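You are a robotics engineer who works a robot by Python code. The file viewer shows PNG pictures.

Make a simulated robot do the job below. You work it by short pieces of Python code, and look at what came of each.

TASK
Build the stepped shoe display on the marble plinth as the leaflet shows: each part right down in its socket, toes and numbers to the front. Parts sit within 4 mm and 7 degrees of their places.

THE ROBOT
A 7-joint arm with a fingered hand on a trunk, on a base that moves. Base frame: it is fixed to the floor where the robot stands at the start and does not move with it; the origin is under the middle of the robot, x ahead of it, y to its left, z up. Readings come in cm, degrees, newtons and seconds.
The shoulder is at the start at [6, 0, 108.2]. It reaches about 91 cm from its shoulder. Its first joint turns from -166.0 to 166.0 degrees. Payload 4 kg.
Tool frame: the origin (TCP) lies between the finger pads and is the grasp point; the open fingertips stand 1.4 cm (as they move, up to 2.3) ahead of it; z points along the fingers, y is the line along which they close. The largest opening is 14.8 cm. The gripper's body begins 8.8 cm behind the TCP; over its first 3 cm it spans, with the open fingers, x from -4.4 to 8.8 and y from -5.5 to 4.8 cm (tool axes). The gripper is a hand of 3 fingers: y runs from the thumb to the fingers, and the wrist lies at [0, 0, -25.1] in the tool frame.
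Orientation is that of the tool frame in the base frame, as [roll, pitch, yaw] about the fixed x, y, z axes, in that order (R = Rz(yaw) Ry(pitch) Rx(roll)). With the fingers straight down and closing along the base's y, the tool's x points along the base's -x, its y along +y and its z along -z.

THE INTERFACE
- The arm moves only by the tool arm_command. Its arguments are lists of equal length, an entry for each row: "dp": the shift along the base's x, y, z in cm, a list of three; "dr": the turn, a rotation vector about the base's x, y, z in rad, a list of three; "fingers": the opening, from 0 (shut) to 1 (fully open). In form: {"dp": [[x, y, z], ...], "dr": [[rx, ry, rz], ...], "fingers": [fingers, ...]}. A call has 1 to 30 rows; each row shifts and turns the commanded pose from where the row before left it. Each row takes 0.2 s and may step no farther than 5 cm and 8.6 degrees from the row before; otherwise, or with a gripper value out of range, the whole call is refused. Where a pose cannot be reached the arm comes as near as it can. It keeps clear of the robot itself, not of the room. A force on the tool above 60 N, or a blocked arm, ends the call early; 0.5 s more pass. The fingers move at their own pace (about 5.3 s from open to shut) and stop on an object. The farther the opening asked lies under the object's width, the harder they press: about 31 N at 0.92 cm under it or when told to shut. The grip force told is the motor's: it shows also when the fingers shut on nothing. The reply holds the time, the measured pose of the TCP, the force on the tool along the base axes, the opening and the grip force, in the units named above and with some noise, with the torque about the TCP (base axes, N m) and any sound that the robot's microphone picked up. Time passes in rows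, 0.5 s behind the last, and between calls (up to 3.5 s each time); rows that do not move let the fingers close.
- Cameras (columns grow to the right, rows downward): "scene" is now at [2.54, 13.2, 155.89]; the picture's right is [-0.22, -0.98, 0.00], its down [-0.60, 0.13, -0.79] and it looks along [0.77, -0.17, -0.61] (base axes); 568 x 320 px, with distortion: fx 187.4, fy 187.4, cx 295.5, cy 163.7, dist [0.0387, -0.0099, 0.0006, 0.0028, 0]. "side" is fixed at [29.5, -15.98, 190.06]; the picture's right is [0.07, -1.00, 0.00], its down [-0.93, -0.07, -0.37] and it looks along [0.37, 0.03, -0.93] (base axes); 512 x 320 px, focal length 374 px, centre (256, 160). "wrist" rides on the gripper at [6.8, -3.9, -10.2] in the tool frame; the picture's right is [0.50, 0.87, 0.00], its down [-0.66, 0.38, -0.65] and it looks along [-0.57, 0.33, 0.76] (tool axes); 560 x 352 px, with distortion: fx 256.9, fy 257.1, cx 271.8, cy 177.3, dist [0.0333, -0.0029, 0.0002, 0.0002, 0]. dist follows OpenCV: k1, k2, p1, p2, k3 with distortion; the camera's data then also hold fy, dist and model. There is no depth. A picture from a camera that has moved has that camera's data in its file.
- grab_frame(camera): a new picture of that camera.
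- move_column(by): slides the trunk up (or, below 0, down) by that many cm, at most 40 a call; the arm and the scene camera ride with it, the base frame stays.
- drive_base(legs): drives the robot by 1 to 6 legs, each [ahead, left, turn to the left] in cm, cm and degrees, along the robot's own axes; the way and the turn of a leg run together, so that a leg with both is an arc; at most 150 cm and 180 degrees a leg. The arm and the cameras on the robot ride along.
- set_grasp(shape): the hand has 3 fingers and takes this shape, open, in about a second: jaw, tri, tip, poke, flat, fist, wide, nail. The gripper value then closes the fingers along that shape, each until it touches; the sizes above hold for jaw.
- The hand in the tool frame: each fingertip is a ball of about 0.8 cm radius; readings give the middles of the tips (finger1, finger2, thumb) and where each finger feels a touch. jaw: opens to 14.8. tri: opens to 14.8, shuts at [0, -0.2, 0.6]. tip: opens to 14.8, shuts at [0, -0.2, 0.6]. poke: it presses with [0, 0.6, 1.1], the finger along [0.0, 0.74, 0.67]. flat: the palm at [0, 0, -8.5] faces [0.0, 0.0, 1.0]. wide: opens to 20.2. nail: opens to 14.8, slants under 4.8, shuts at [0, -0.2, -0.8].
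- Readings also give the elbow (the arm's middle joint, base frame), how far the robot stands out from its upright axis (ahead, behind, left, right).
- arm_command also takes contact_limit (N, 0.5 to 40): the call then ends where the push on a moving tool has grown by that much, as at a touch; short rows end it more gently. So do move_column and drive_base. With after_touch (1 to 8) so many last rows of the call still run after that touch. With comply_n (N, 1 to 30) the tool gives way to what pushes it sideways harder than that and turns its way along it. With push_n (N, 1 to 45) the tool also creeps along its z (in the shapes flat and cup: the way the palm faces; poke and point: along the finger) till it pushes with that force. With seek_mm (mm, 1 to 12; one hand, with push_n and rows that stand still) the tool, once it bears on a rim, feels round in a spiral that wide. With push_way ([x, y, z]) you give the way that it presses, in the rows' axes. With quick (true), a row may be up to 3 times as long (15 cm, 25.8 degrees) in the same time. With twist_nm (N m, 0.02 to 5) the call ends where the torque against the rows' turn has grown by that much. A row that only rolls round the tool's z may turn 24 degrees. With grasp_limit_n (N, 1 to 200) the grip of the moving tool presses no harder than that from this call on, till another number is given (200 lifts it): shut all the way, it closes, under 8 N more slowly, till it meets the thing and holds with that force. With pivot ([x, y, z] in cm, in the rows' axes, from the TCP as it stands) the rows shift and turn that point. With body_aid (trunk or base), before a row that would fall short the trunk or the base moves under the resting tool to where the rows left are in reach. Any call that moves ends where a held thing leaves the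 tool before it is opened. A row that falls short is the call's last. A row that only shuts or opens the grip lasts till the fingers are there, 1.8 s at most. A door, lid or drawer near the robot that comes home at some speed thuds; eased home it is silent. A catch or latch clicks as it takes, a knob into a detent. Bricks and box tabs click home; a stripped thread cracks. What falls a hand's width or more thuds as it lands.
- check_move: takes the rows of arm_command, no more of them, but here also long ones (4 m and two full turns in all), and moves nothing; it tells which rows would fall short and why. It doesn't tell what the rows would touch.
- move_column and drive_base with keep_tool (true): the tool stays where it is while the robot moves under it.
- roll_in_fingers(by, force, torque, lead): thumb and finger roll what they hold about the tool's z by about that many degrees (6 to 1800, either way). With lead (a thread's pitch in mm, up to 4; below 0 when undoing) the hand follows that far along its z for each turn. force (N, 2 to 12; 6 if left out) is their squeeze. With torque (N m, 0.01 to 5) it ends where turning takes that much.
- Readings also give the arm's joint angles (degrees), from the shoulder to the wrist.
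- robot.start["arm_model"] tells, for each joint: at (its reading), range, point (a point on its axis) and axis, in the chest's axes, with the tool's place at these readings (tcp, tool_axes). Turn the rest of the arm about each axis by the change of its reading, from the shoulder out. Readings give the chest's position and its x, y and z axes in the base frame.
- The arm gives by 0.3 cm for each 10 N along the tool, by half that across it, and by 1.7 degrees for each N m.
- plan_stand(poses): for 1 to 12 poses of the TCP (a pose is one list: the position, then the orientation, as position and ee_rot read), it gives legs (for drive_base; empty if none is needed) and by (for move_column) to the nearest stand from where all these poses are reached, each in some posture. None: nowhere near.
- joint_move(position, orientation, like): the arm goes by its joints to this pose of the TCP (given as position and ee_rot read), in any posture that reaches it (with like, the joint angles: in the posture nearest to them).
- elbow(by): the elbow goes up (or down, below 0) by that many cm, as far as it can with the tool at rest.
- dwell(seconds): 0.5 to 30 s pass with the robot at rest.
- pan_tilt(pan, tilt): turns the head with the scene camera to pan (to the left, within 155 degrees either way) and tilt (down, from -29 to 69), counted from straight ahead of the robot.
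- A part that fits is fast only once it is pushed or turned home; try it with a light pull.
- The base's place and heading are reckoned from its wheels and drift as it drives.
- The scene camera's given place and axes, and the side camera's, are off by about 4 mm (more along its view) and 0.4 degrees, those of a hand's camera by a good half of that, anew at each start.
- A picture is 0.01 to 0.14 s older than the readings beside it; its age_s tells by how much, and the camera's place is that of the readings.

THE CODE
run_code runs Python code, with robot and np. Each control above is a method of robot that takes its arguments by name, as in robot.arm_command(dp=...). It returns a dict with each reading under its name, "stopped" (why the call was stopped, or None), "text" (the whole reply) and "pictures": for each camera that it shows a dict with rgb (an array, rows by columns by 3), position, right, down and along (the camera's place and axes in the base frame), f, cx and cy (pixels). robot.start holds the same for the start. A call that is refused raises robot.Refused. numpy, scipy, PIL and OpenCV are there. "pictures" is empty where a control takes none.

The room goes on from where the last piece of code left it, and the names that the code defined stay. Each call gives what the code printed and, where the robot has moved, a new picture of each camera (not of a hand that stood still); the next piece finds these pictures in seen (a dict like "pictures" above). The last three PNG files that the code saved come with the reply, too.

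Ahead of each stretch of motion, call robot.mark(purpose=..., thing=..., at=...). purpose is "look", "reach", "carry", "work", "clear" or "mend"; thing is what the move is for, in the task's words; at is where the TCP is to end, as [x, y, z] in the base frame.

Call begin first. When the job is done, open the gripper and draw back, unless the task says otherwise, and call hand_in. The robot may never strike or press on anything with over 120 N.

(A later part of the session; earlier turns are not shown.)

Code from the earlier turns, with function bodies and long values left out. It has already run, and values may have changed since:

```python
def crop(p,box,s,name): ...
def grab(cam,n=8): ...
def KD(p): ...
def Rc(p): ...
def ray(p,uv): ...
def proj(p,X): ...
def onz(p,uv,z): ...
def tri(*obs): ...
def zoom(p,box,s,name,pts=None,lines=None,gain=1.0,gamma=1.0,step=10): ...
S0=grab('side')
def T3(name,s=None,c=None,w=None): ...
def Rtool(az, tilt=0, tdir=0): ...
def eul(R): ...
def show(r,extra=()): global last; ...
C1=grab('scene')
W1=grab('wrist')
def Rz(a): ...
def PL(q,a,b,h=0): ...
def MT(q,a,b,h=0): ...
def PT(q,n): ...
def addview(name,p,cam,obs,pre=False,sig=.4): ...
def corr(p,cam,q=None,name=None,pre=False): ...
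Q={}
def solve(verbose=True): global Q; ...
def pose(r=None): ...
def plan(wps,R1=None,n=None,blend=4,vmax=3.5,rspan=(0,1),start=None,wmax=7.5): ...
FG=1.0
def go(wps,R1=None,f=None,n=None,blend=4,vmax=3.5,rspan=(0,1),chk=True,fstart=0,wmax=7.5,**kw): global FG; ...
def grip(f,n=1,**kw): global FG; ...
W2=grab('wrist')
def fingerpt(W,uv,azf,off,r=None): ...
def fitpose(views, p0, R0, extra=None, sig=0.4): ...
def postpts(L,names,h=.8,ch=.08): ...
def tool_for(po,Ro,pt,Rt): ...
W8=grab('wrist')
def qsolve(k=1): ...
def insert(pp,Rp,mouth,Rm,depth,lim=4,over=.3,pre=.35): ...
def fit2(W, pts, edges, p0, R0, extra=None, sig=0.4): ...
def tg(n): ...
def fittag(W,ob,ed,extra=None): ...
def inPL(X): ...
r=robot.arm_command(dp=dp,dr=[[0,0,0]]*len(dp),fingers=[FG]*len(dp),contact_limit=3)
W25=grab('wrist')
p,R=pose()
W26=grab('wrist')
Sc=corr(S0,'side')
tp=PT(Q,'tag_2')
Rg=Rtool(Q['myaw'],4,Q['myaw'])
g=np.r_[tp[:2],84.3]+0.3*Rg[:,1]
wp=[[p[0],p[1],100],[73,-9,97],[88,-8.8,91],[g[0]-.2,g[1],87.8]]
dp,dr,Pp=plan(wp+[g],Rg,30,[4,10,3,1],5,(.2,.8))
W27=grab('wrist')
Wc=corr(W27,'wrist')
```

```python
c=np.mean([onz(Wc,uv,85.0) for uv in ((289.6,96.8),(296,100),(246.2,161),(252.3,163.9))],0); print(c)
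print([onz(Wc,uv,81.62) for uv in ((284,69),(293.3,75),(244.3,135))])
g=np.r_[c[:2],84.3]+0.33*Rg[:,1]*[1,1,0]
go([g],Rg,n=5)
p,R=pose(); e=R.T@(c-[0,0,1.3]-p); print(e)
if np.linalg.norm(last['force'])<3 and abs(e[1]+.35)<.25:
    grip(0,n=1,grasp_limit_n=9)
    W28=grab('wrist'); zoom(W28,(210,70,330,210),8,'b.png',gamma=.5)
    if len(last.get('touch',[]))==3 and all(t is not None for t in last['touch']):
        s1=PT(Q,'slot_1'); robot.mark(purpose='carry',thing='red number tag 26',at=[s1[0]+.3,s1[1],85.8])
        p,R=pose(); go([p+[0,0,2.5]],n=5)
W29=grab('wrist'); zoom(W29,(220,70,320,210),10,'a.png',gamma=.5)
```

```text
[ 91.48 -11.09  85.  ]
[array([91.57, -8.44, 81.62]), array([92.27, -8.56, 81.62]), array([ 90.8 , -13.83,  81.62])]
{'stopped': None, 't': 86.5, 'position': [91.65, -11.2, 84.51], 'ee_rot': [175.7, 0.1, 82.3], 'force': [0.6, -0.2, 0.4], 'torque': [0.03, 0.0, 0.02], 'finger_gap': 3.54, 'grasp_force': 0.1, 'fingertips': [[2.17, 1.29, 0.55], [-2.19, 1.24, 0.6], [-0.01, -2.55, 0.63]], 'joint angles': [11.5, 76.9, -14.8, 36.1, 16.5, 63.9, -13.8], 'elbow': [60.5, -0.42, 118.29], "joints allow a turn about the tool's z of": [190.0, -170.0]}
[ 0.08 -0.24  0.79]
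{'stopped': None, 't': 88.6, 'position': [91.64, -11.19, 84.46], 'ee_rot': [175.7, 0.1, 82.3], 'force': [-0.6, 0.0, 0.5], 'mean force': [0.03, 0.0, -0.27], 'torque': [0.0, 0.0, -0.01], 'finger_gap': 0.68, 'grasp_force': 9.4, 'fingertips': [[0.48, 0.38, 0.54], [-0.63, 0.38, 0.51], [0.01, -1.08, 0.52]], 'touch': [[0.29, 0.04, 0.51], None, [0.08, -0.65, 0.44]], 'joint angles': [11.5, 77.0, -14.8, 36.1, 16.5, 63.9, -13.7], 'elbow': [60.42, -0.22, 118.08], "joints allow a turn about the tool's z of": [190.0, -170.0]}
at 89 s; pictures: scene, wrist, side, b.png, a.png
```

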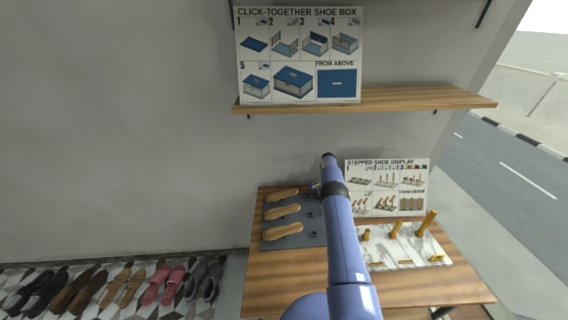

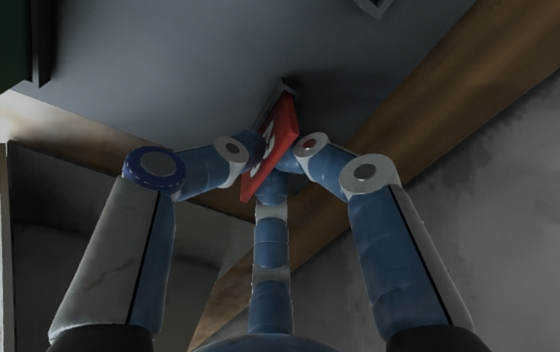

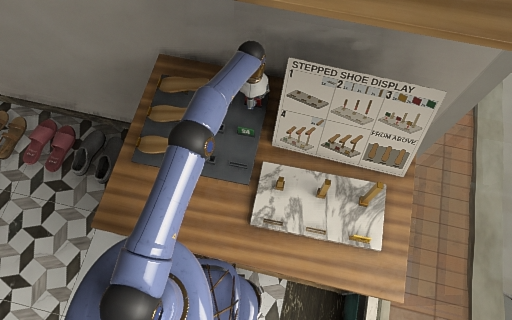

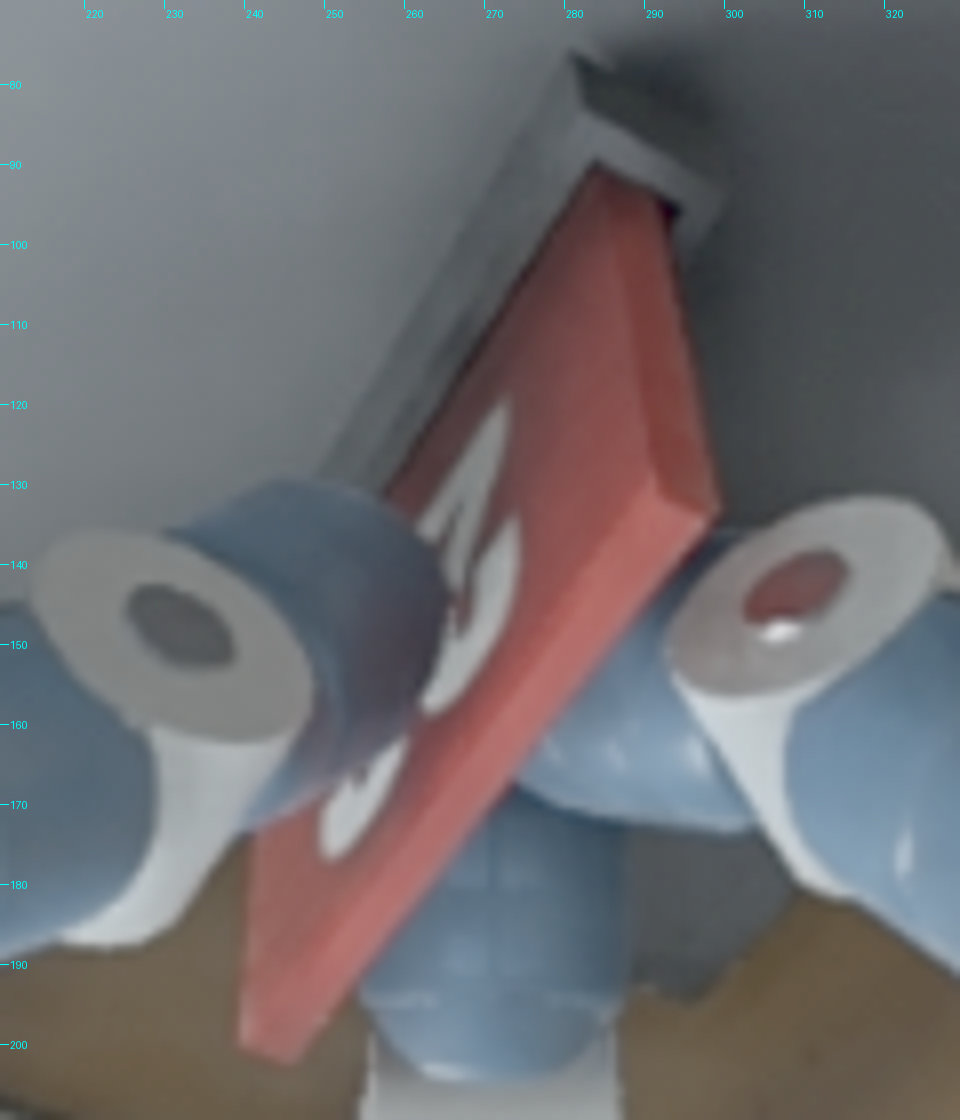

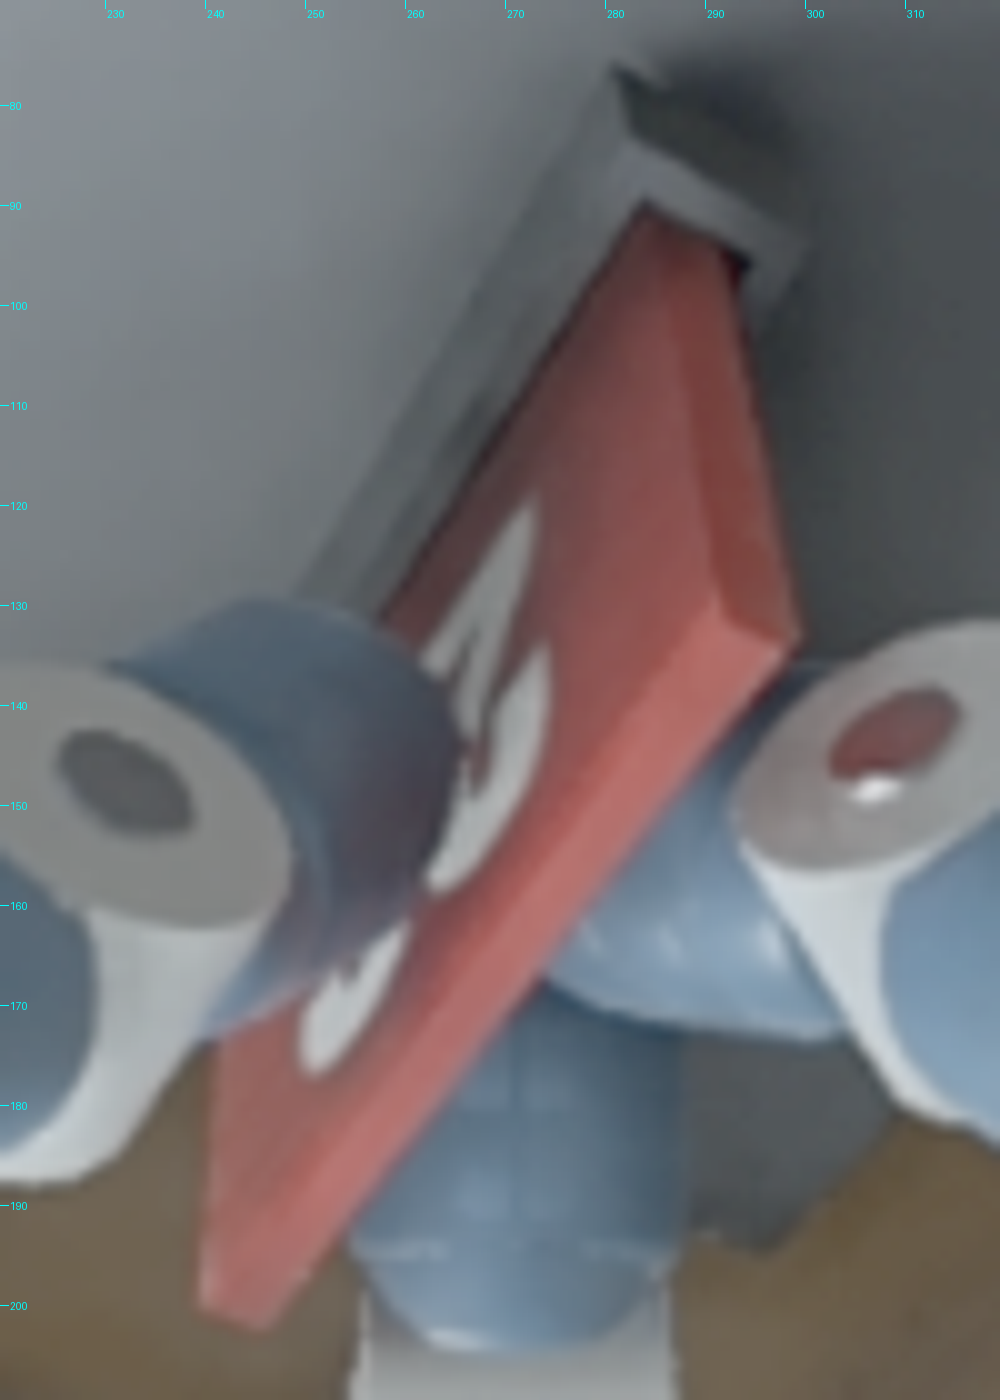

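```python
s1=PT(Q,'slot_1'); print(s1)
robot.mark(purpose='carry',thing='red number tag 26',at=[s1[0]+.35,s1[1],85.9])
p,R=pose(); Rt=Rtool(Q['pyaw']); pt=s1+0.35*Rt[:,1]+[0,0,3.65+1.1]
go([[p[0],p[1],91.5],[70,-7.5,92],[54,-16,91.5],[pt[0],pt[1],90.5],pt],Rt,n=30,blend=[4,7,7,2.2],vmax=4,rspan=(.2,.9))
W30=grab('wrist'); r30=last
Wc=corr(W30,'wrist')
zoom(W30,(220,65,320,210),10,'a.png',gamma=.65,pts=proj(Wc,[PT(Q,n) for n in ('slot_1_FL','slot_1_BL','slot_1_FLb','slot_1_BLb','slot_1_FR')]))
```

```text
[ 50.5  -32.07  83.25]
{'stopped': None, 't': 95.0, 'position': [51.01, -32.07, 87.87], 'ee_rot': [179.9, -0.1, 82.4], 'force': [-0.5, 0.5, 0.2], 'torque': [0.04, 0.0, -0.02], 'finger_gap': 0.65, 'grasp_force': 8.5, 'fingertips': [[0.48, 0.38, 0.54], [-0.63, 0.31, 0.35], [0.05, -1.17, 0.56]], 'touch': [None, None, [0.09, -0.54, 0.38]], 'joint angles': [46.6, 40.9, -16.0, 105.8, 18.1, 35.8, -66.4], 'elbow': [44.04, -11.65, 137.26], "joints allow a turn about the tool's z of": [270.0, -170.0]}
at 95 s; pictures: scene, wrist, side, a.png
```

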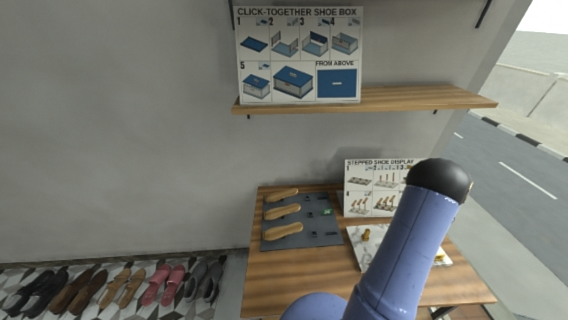

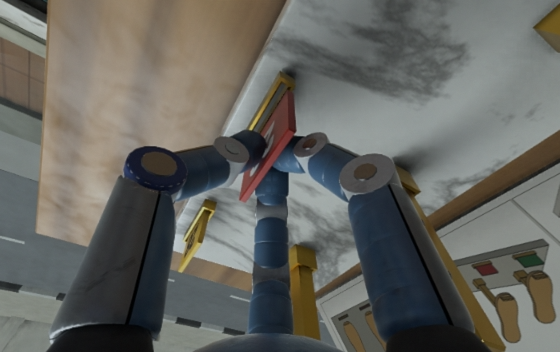

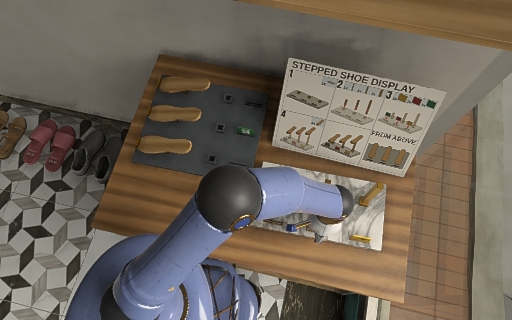

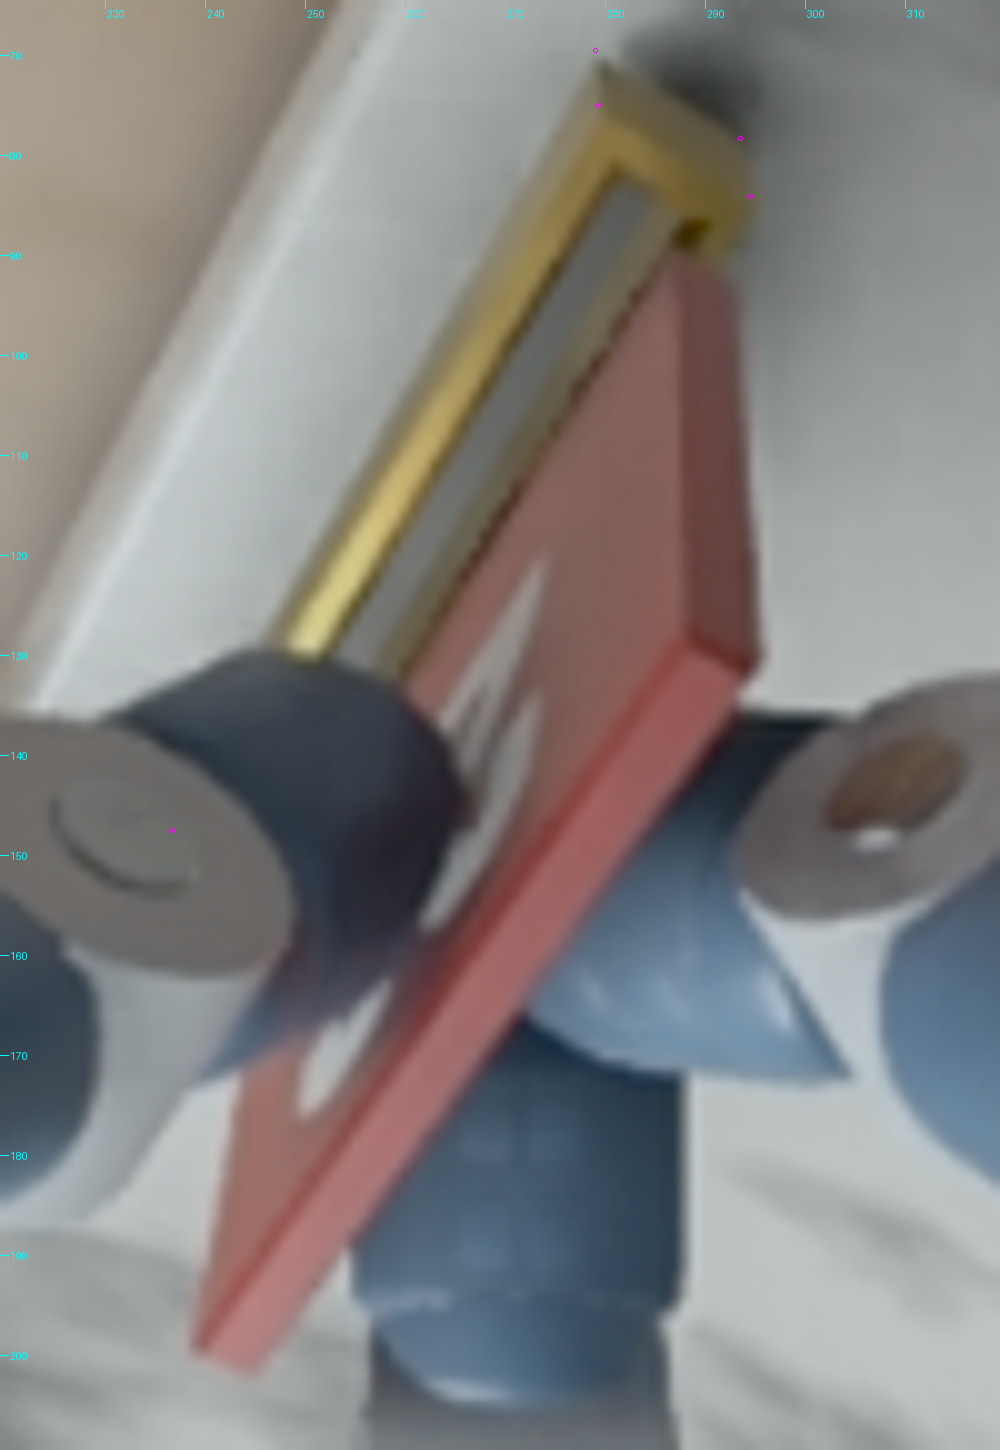

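```python
addview('W30',W30,'wrist',{'slot_1_FL':(280,75.8),'slot_1_BL':(295.2,85.2),'slot_1_FLb':(279.6,70.3)})
qsolve()
Wc=corr(W30,'wrist',name='W30')
ob={'FL':(288.5,127.7),'BL':(295.8,131.5),'FR':(238.5,199.6),'BR':(245.2,202.6),'FLb':(287.2,89.4),'BLb':(293.2,93)}
ed=[('FLb','FRb',(260.2,132.3)),('FR','FRb',(243.3,172.5))]
pp,Rp=fittag(Wc,ob,ed); print(inPL(pp)-inPL(PT(Q,'slot_1')),Q['th'])
p,R=pose(); pt,Rt=tool_for(pp,Rp,PT(Q,'slot_1')+[0.02,0,.3],Rz(Q['pyaw'])); print(pt-p)
go([pt],Rt,n=4)
W31=grab('wrist'); r31=last
zoom(W31,(250,65,310,140),16,'a.png',gamma=.8,gain=1.4)
```

```text
W30 rms 0.09 {}
res [-0.33 -0.24  0.47  0.31 -0.17  0.02 -0.   -0.16 -0.25 -0.07  0.02  0.02
  0.17 -0.12] sd [0.01 0.03 0.04] [0.24 0.23 0.2 ]
  pose [ 50.7  -31.79  84.47] [ 0.11 -2.07 -6.96]
  in tool [ 0.23 -0.35  3.39]
[0.15 0.31 1.21] 0.922473657890631
[-0.05 -0.3  -0.93]
{'stopped': None, 't': 96.1, 'position': [51.0, -32.29, 86.84], 'ee_rot': [-177.9, -0.1, 82.1], 'force': [-0.4, 0.8, 0.0], 'torque': [-0.04, 0.01, -0.01], 'finger_gap': 0.65, 'grasp_force': 8.9, 'fingertips': [[0.48, 0.38, 0.54], [-0.63, 0.31, 0.35], [0.05, -1.17, 0.56]], 'touch': [None, None, [0.06, -0.64, 0.51]], 'joint angles': [45.2, 43.3, -17.2, 103.7, 17.1, 37.0, -64.2], 'elbow': [44.75, -11.97, 136.15], "joints allow a turn about the tool's z of": [270.0, -170.0]}
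at 96 s; pictures: scene, wrist, side, a.png
```

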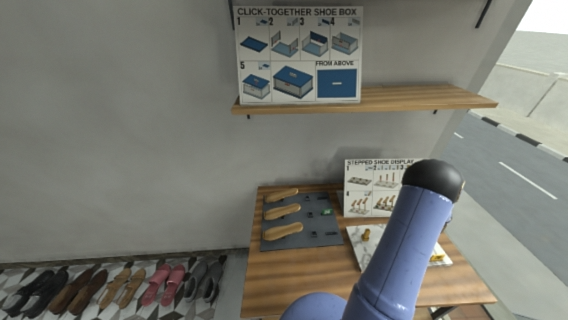

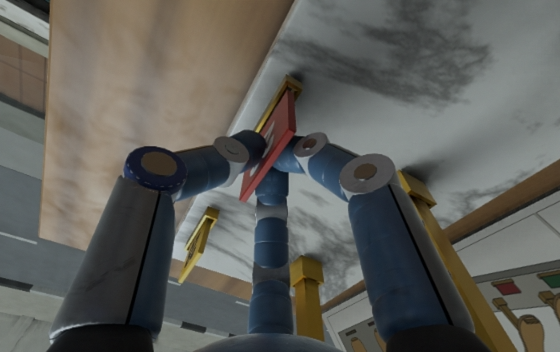

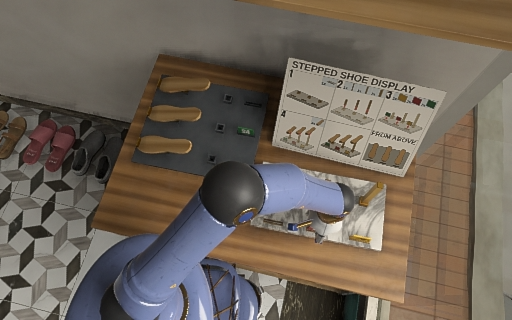

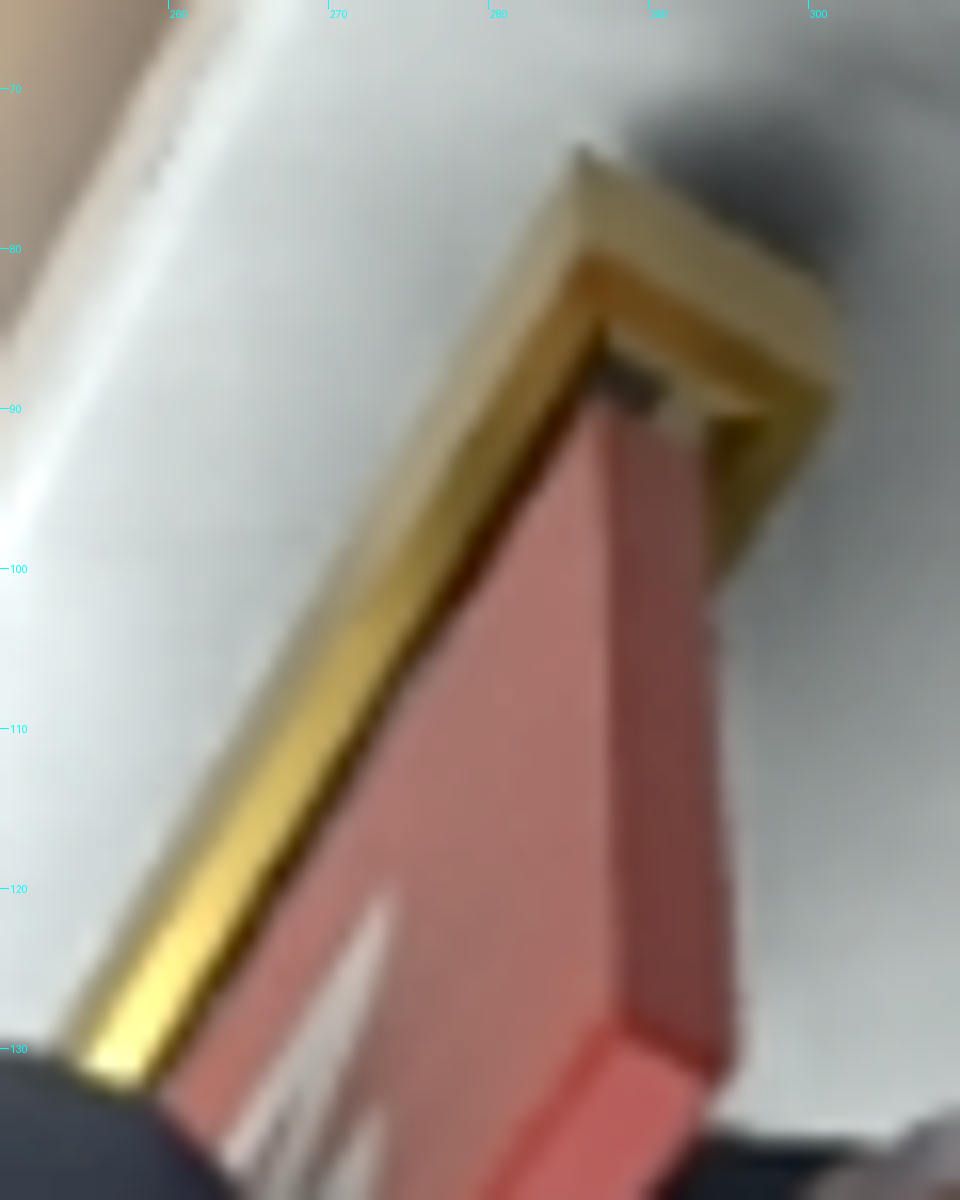

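```python
dp=[[0.02,0.04,-.3]]+[[0,0,-.3]]*2+[[0,0,-.2]]*3
r=robot.arm_command(dp=dp,dr=[[0,0,0]]*len(dp),fingers=[FG]*len(dp),contact_limit=3); show(r)
print('expected z',Q['pz']+3.39)
W32=grab('wrist'); zoom(W32,(220,70,320,210),9,'a.png',gamma=.8,gain=1.3)
```

```text
{'stopped': "stopped in row 6: the force on the tool changed by as much as was asked; the commanded pose now lies on the row's line, as far along as the tool got", 't': 98.0, 'position': [50.95, -32.25, 85.79], 'ee_rot': [-177.9, 0.0, 82.1], 'force': [-0.1, 0.9, 1.4], 'torque': [-0.01, 0.01, -0.05], 'finger_gap': 0.66, 'grasp_force': 9.2, 'fingertips': [[0.48, 0.38, 0.54], [-0.63, 0.31, 0.35], [0.05, -1.17, 0.56]], 'touch': [None, None, [0.04, -0.63, 0.52]], 'joint angles': [45.6, 45.0, -16.6, 103.3, 17.5, 35.6, -64.4], 'elbow': [45.11, -12.39, 135.67], "joints allow a turn about the tool's z of": [270.0, -170.0], 'stopped in row 6': "the force on the tool changed by as much as was asked; the commanded pose now lies on the row's line, as far along as the tool got"}
expected z 85.73060253252963
at 98 s; pictures: scene, wrist, side, a.png
```

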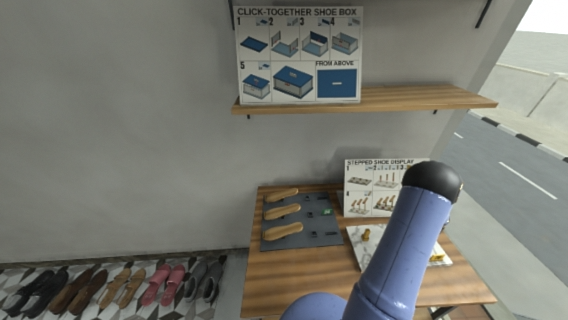

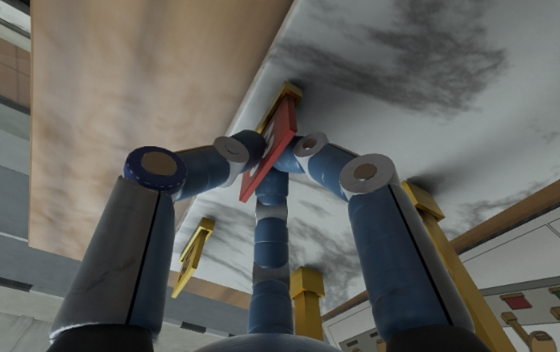

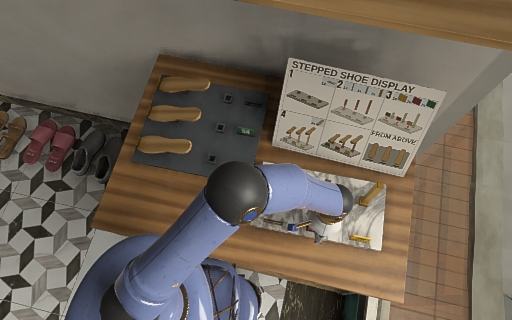

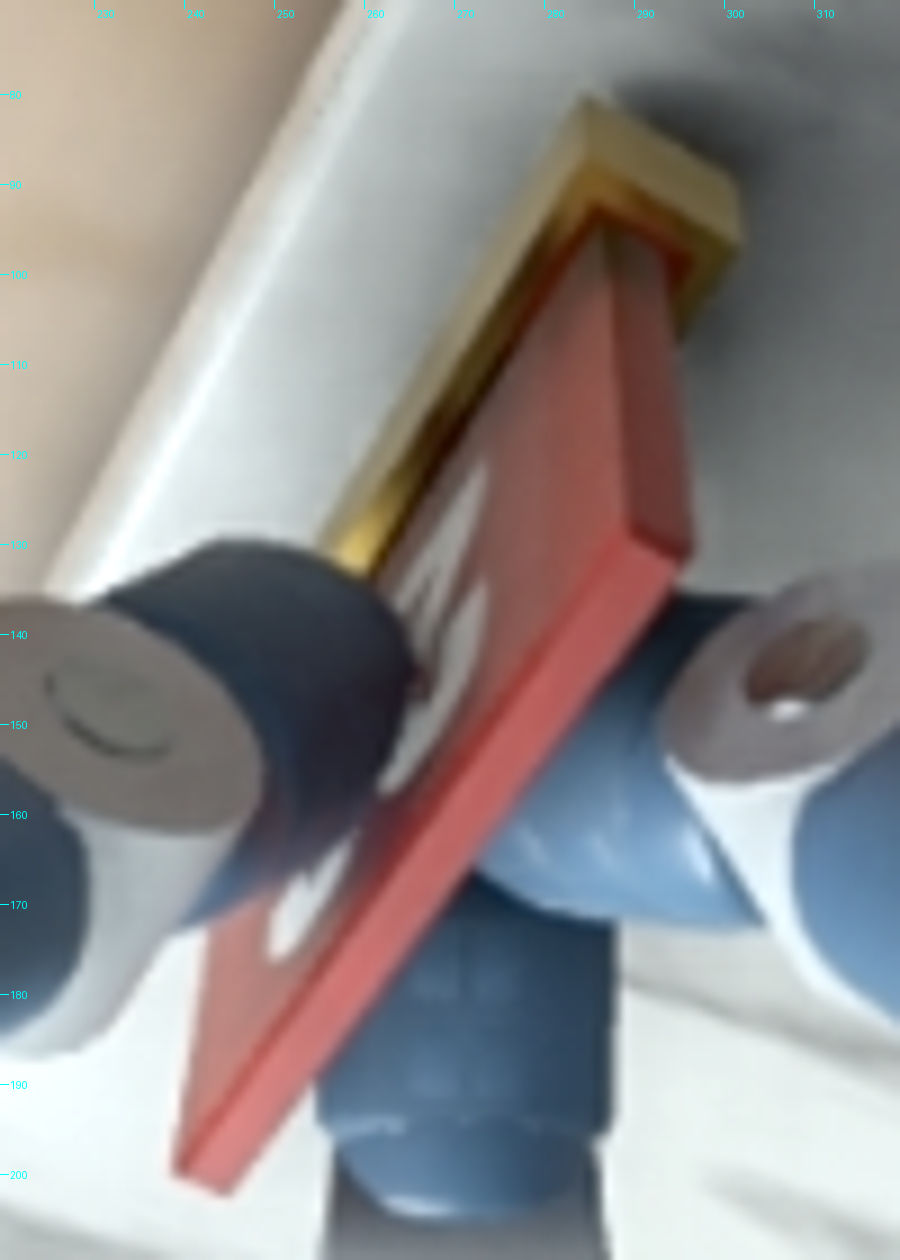

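```python
p,R=pose()
robot.mark(purpose='clear',thing='red number tag 26',at=[p[0],p[1],93])
grip(3.6/14.8)
W33=grab('wrist'); zoom(W33,(220,70,320,210),6,'b.png',gamma=.8,gain=1.3)
tp=PT(Q,'tag_1'); Rg=Rtool(Q['myaw']); g=np.r_[tp[:2],84.3]+0.35*Rg[:,1]; print(tp,g)
robot.mark(purpose='reach',thing='green number tag 24',at=g.tolist())
go([[p[0],p[1],96],[70,-12,94.5],[g[0],g[1],87.8]],Rg,n=22,blend=[5,8],vmax=4,rspan=(.2,.8))
W34=grab('wrist');S34=grab('side');C34=grab('scene'); r34=last
Wc=corr(W34,'wrist')
zoom(W34,(220,50,320,175),10,'a.png',gamma=.55,pts=proj(Wc,[PT(Q,n) for n in ('tag_1_CL','tag_1_CR')]))
```

```text
{'stopped': None, 't': 99.5, 'position': [50.96, -32.26, 85.75], 'ee_rot': [-177.9, 0.0, 82.1], 'force': [-0.5, -0.4, -0.1], 'mean force': [-0.11, 0.22, 0.55], 'torque': [0.01, -0.01, -0.01], 'finger_gap': 3.53, 'grasp_force': 0.0, 'fingertips': [[2.19, 1.25, 0.56], [-2.28, 1.31, 0.63], [-0.04, -2.53, 0.68]], 'joint angles': [45.6, 45.1, -16.5, 103.3, 17.5, 35.6, -64.4], 'elbow': [45.5, -12.29, 135.37], "joints allow a turn about the tool's z of": [270.0, -170.0]}
[80.43 -9.56 85.05] [80.78 -9.6  84.3 ]
{'stopped': None, 't': 104.2, 'position': [80.82, -9.46, 87.74], 'ee_rot': [-179.8, 0.0, 81.8], 'force': [0.2, -0.2, 0.3], 'torque': [-0.04, 0.02, 0.02], 'finger_gap': 3.53, 'grasp_force': 0.0, 'fingertips': [[2.19, 1.25, 0.56], [-2.28, 1.31, 0.63], [-0.04, -2.53, 0.68]], 'joint angles': [8.7, 53.9, -13.7, 78.2, 14.3, 49.8, -18.4], 'elbow': [56.72, 1.71, 130.75], "joints allow a turn about the tool's z of": [220.0, -190.0]}
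at 104 s; pictures: scene, wrist, side, b.png, a.png
```

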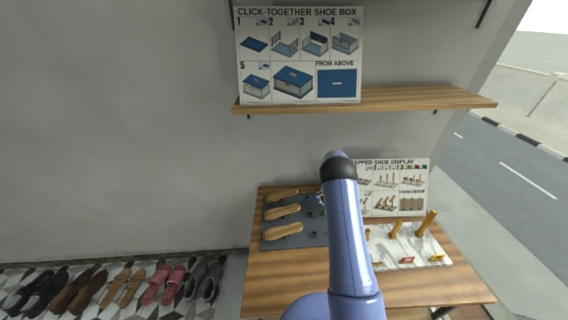

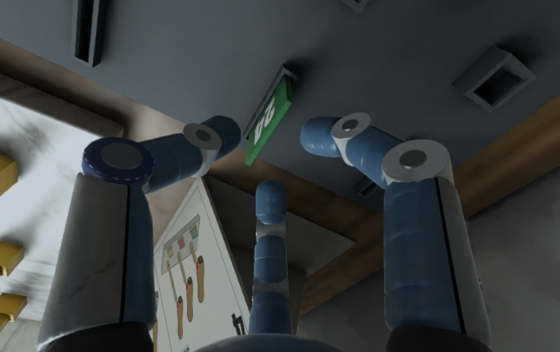

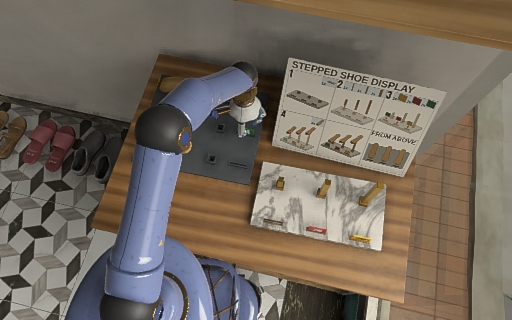

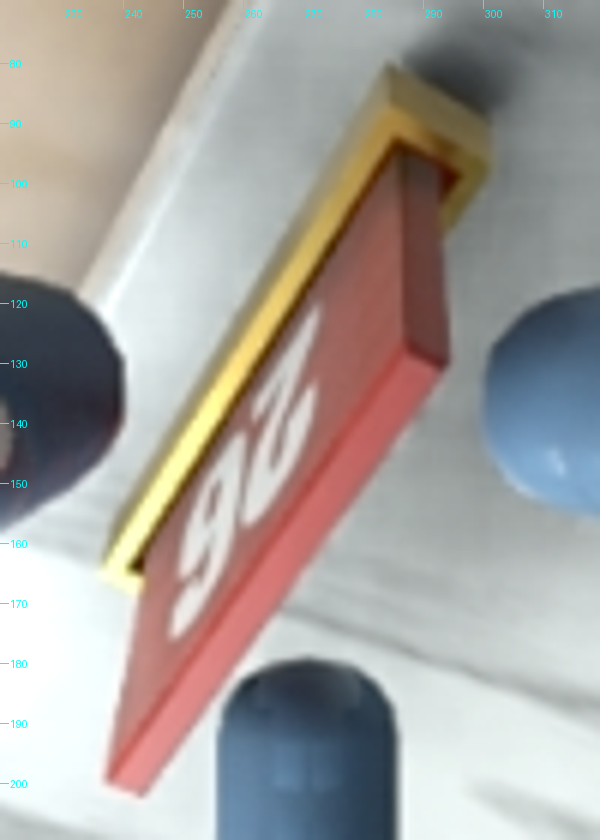

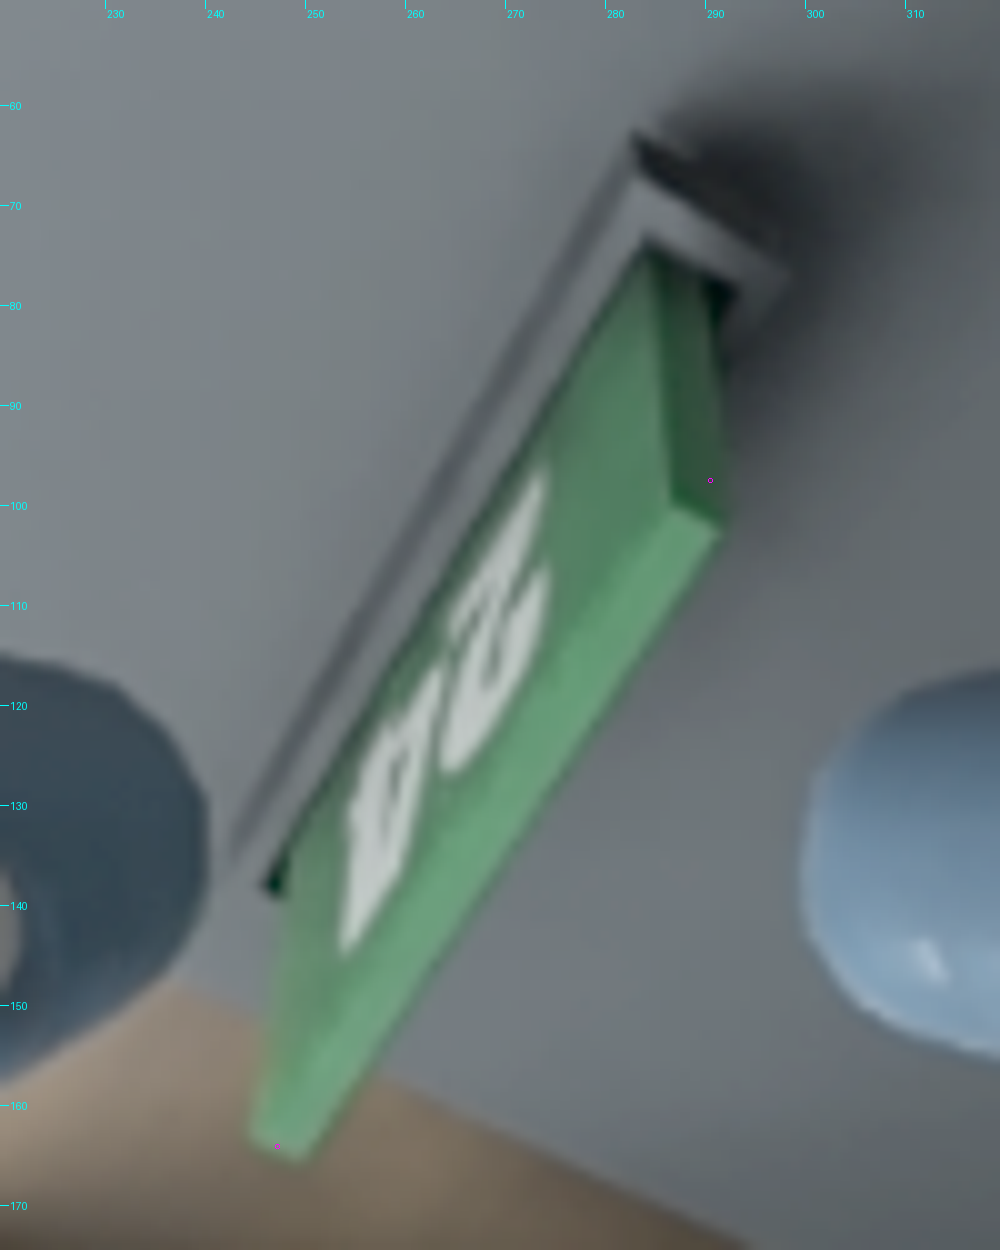

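```python
c=np.mean([onz(Wc,uv,85.0) for uv in ((286.4,99.4),(292.4,102.6),(244,163.4),(250.2,166.2))],0); print(c)
g=np.r_[c[:2],84.3]+0.4*Rg[:,1]+[0,.08,0]
go([g],Rg,n=5)
p,R=pose(); e=R.T@(c-[0,0,1.3]-p); print(e)
assert np.linalg.norm(last['force'])<3 and abs(e[1]+.38)<.27
grip(0,n=1,grasp_limit_n=9)
assert .3<last['finger_gap']<.85 and last['touch'][2] is not None
s0=PT(Q,'slot_0'); robot.mark(purpose='carry',thing='green number tag 24',at=[s0[0]+.35,s0[1],85.8])
p,R=pose(); Rt=Rtool(Q['pyaw'],-2,Q['pyaw']); pt=s0+0.42*Rt[:,1]*[1,1,0]+[0,0,3.5+1.0]
go([[p[0],p[1],91.5],[62,-9.5,91.5],[pt[0],pt[1],90.5],pt],Rt,n=23,blend=[4,7,2.2],vmax=4,rspan=(.2,.9))
W35=grab('wrist'); r35=last
Wc=corr(W35,'wrist')
zoom(W35,(220,65,320,210),10,'a.png',gamma=.65,pts=proj(Wc,[PT(Q,n) for n in ('slot_0_FL','slot_0_BL','slot_0_FLb','slot_0_BLb','slot_0_FR')]))
```

```text
[80.46 -9.71 85.  ]
{'stopped': None, 't': 105.7, 'position': [80.66, -9.81, 84.26], 'ee_rot': [179.7, 0.1, 82.3], 'force': [-0.6, -0.4, 0.9], 'torque': [-0.01, -0.02, -0.03], 'finger_gap': 3.53, 'grasp_force': 0.0, 'fingertips': [[2.19, 1.25, 0.56], [-2.28, 1.31, 0.63], [-0.04, -2.53, 0.68]], 'joint angles': [8.8, 57.6, -14.0, 78.2, 16.4, 46.0, -20.5], 'elbow': [57.24, 1.67, 129.32], "joints allow a turn about the tool's z of": [220.0, -190.0]}
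[ 0.07 -0.22  0.56]
{'stopped': None, 't': 108.0, 'position': [80.65, -9.82, 84.21], 'ee_rot': [179.7, 0.1, 82.3], 'force': [-0.4, 0.2, 0.4], 'mean force': [-0.07, 0.02, 0.25], 'torque': [0.0, 0.03, 0.01], 'finger_gap': 0.32, 'grasp_force': 9.4, 'fingertips': [[0.69, 0.52, 0.51], [-0.6, 0.53, 0.51], [-0.02, -0.97, 0.59]], 'touch': [[0.53, 0.12, 0.44], [-0.39, 0.14, 0.52], [0.05, -0.52, 0.6]], 'joint angles': [8.8, 57.6, -14.0, 78.1, 16.4, 45.9, -20.5], 'elbow': [57.24, 1.67, 129.32], "joints allow a turn about the tool's z of": [220.0, -190.0]}
{'stopped': None, 't': 113.1, 'position': [52.78, -19.67, 87.97], 'ee_rot': [-177.8, 0.2, 82.4], 'force': [-0.4, 0.4, 0.3], 'torque': [0.01, 0.0, -0.01], 'finger_gap': 0.32, 'grasp_force': 8.7, 'fingertips': [[0.58, 0.45, 0.56], [-0.6, 0.53, 0.51], [-0.02, -0.97, 0.59]], 'touch': [[0.36, 0.21, 0.54], [-0.33, 0.19, 0.56], [-0.04, -0.55, 0.56]], 'joint angles': [32.3, 32.6, -15.6, 123.6, 15.1, 27.3, -52.0], 'elbow': [44.91, -5.04, 140.58], "joints allow a turn about the tool's z of": [270.0, -190.0]}
at 113 s; pictures: scene, wrist, side, a.png
```

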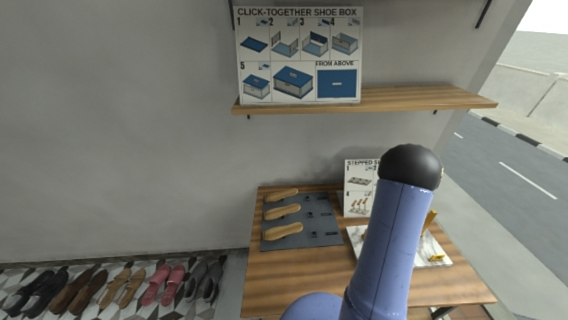

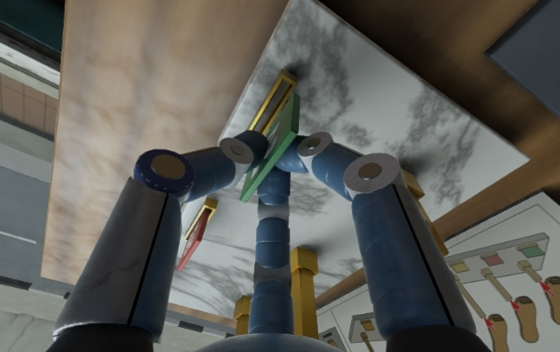

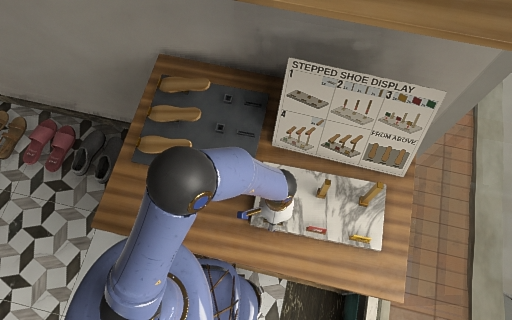

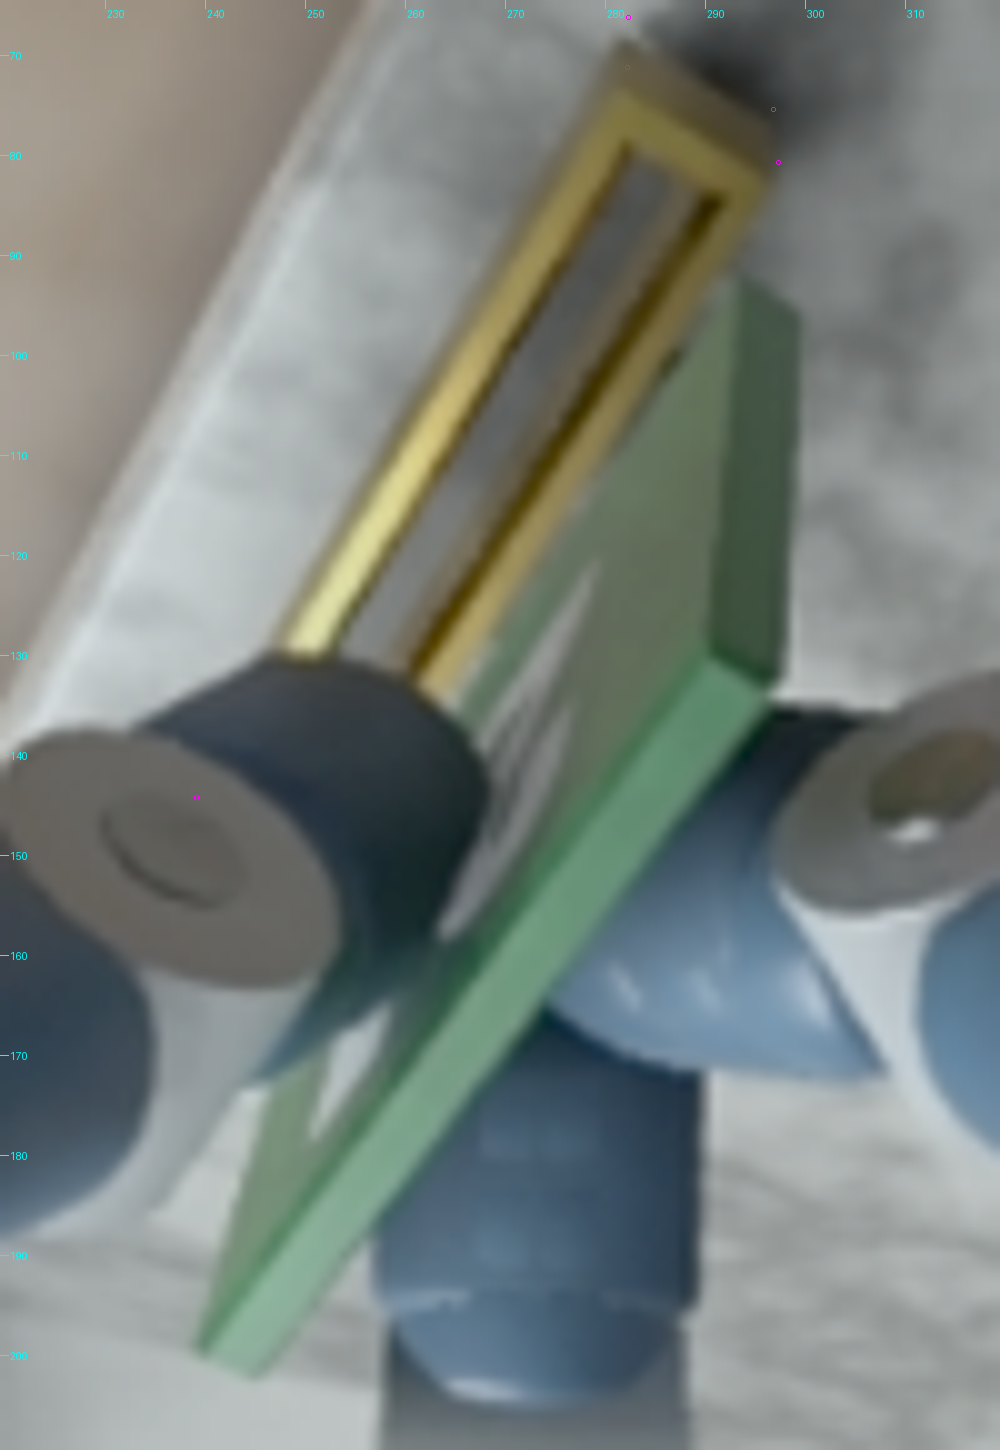

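```python
addview('W35',W35,'wrist',{'slot_0_FL':(281.6,72.9),'slot_0_BL':(297,82.5),'slot_0_FLb':(281.9,67.8)})
qsolve()
Wc=corr(W35,'wrist',name='W35')
ob={'FL':(290.4,129.3),'BL':(297.9,133.2),'FR':(238.6,199.8),'BR':(245.4,202.9),'FLb':(293.5,92.3),'BLb':(299.7,95.8)}
ed=[('FLb','FRb',(265,135.5)),('FR','FRb',(246.6,173.5))]
pp,Rp=fittag(Wc,ob,ed); print(inPL(pp)-inPL(PT(Q,'slot_0')),Q['th'])
p,R=pose(); pt,Rt=tool_for(pp,Rp,PT(Q,'slot_0')+[0.0,0,.35],Rz(Q['pyaw'])); print(pt-p)
go([pt],Rt,n=4)
W36=grab('wrist'); r36=last
zoom(W36,(255,65,315,140),16,'a.png',gamma=.8,gain=1.4)
```

```text
W35 rms 0.09 {}
res [-0.34 -0.45  0.24  0.43  0.15 -0.06  0.11  0.1   0.06 -0.18  0.04  0.27
 -0.08  0.19] sd [0.01 0.03 0.04] [0.24 0.23 0.19]
  pose [ 52.65 -19.51  84.69] [ 0.83 -3.68 -7.63]
  in tool [ 0.15 -0.02  3.28]
[0.52 0.25 1.42] 0.9229172410863944
[-0.33 -0.16 -1.08]
{'stopped': None, 't': 114.4, 'position': [52.37, -20.11, 86.83], 'ee_rot': [-174.2, 0.6, 82.6], 'force': [0.3, 0.2, 0.0], 'torque': [0.02, -0.02, 0.01], 'finger_gap': 0.32, 'grasp_force': 9.3, 'fingertips': [[0.58, 0.45, 0.56], [-0.6, 0.53, 0.51], [-0.02, -0.97, 0.59]], 'touch': [[0.36, 0.26, 0.51], [-0.34, 0.21, 0.6], [0.02, -0.52, 0.61]], 'joint angles': [29.4, 36.0, -17.9, 121.4, 13.1, 29.0, -48.9], 'elbow': [47.07, -5.01, 139.41], "joints allow a turn about the tool's z of": [270.0, -190.0]}
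at 114 s; pictures: scene, wrist, side, a.png
```

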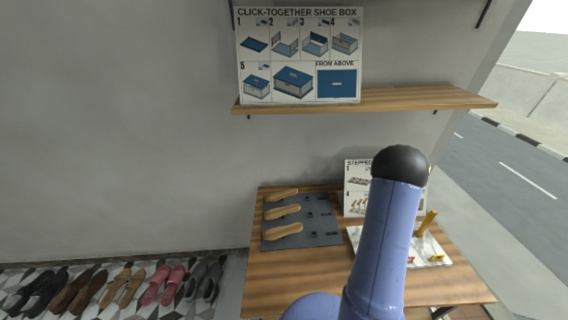

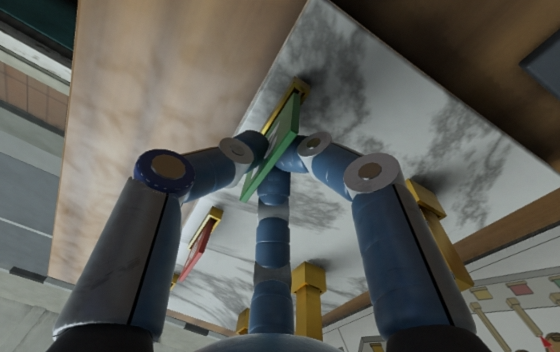

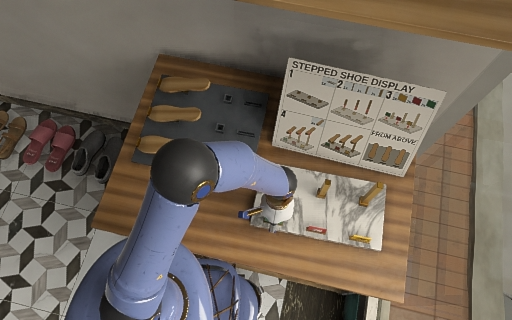

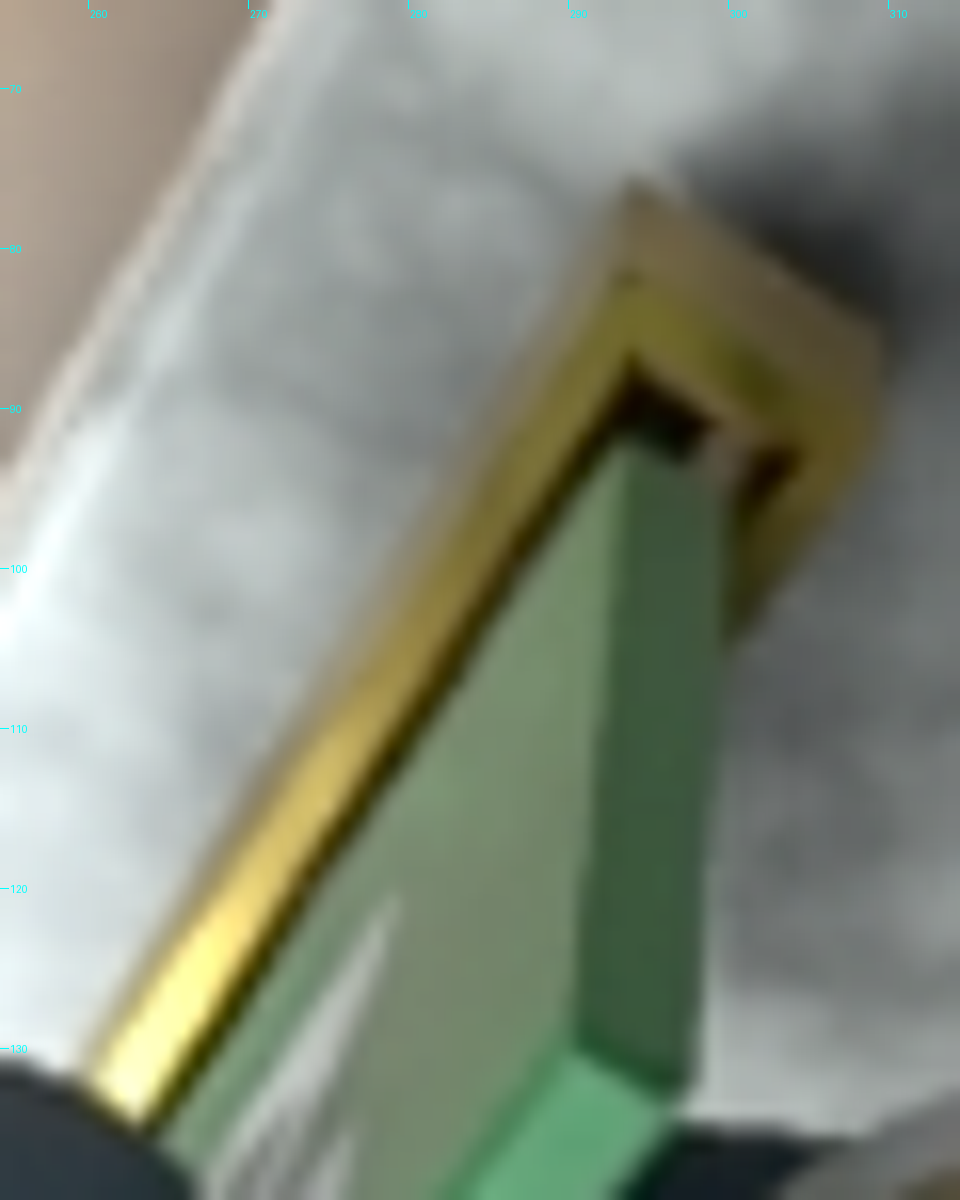

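```python
dp=[[0.02,0.07,-.25]]+[[0,0,-.33]]*2+[[0,0,-.2]]*3
r=robot.arm_command(dp=dp,dr=[[0,0,0]]*len(dp),fingers=[FG]*len(dp),contact_limit=3); show(r)
print('expected z',Q['pz']+3.28)
W37=grab('wrist'); zoom(W37,(220,70,320,210),8,'a.png',gamma=.8,gain=1.3)
zoom(W8,(325,0,560,190),6,'b.png',gamma=.55)
zoom(W1,(195,175,360,275),8,'c.png',gamma=.6)
```

```text
{'stopped': "stopped in row 4: the force on the tool changed by as much as was asked; the commanded pose now lies on the row's line, as far along as the tool got", 't': 115.7, 'position': [52.44, -19.95, 86.25], 'ee_rot': [-174.2, 0.6, 82.6], 'force': [0.2, -1.0, 1.1], 'torque': [0.01, 0.01, 0.02], 'finger_gap': 0.32, 'grasp_force': 9.4, 'fingertips': [[0.58, 0.45, 0.56], [-0.6, 0.53, 0.51], [-0.02, -0.97, 0.59]], 'touch': [[0.31, 0.18, 0.51], [-0.32, 0.21, 0.49], [0.0, -0.5, 0.63]], 'joint angles': [29.6, 36.8, -17.5, 121.4, 13.3, 28.1, -48.9], 'elbow': [47.11, -5.23, 138.78], "joints allow a turn about the tool's z of": [270.0, -190.0], 'stopped in row 4': "the force on the tool changed by as much as was asked; the commanded pose now lies on the row's line, as far along as the tool got"}
expected z 85.63051084885825
at 116 s; pictures: scene, wrist, side, a.png, b.png, c.png
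```

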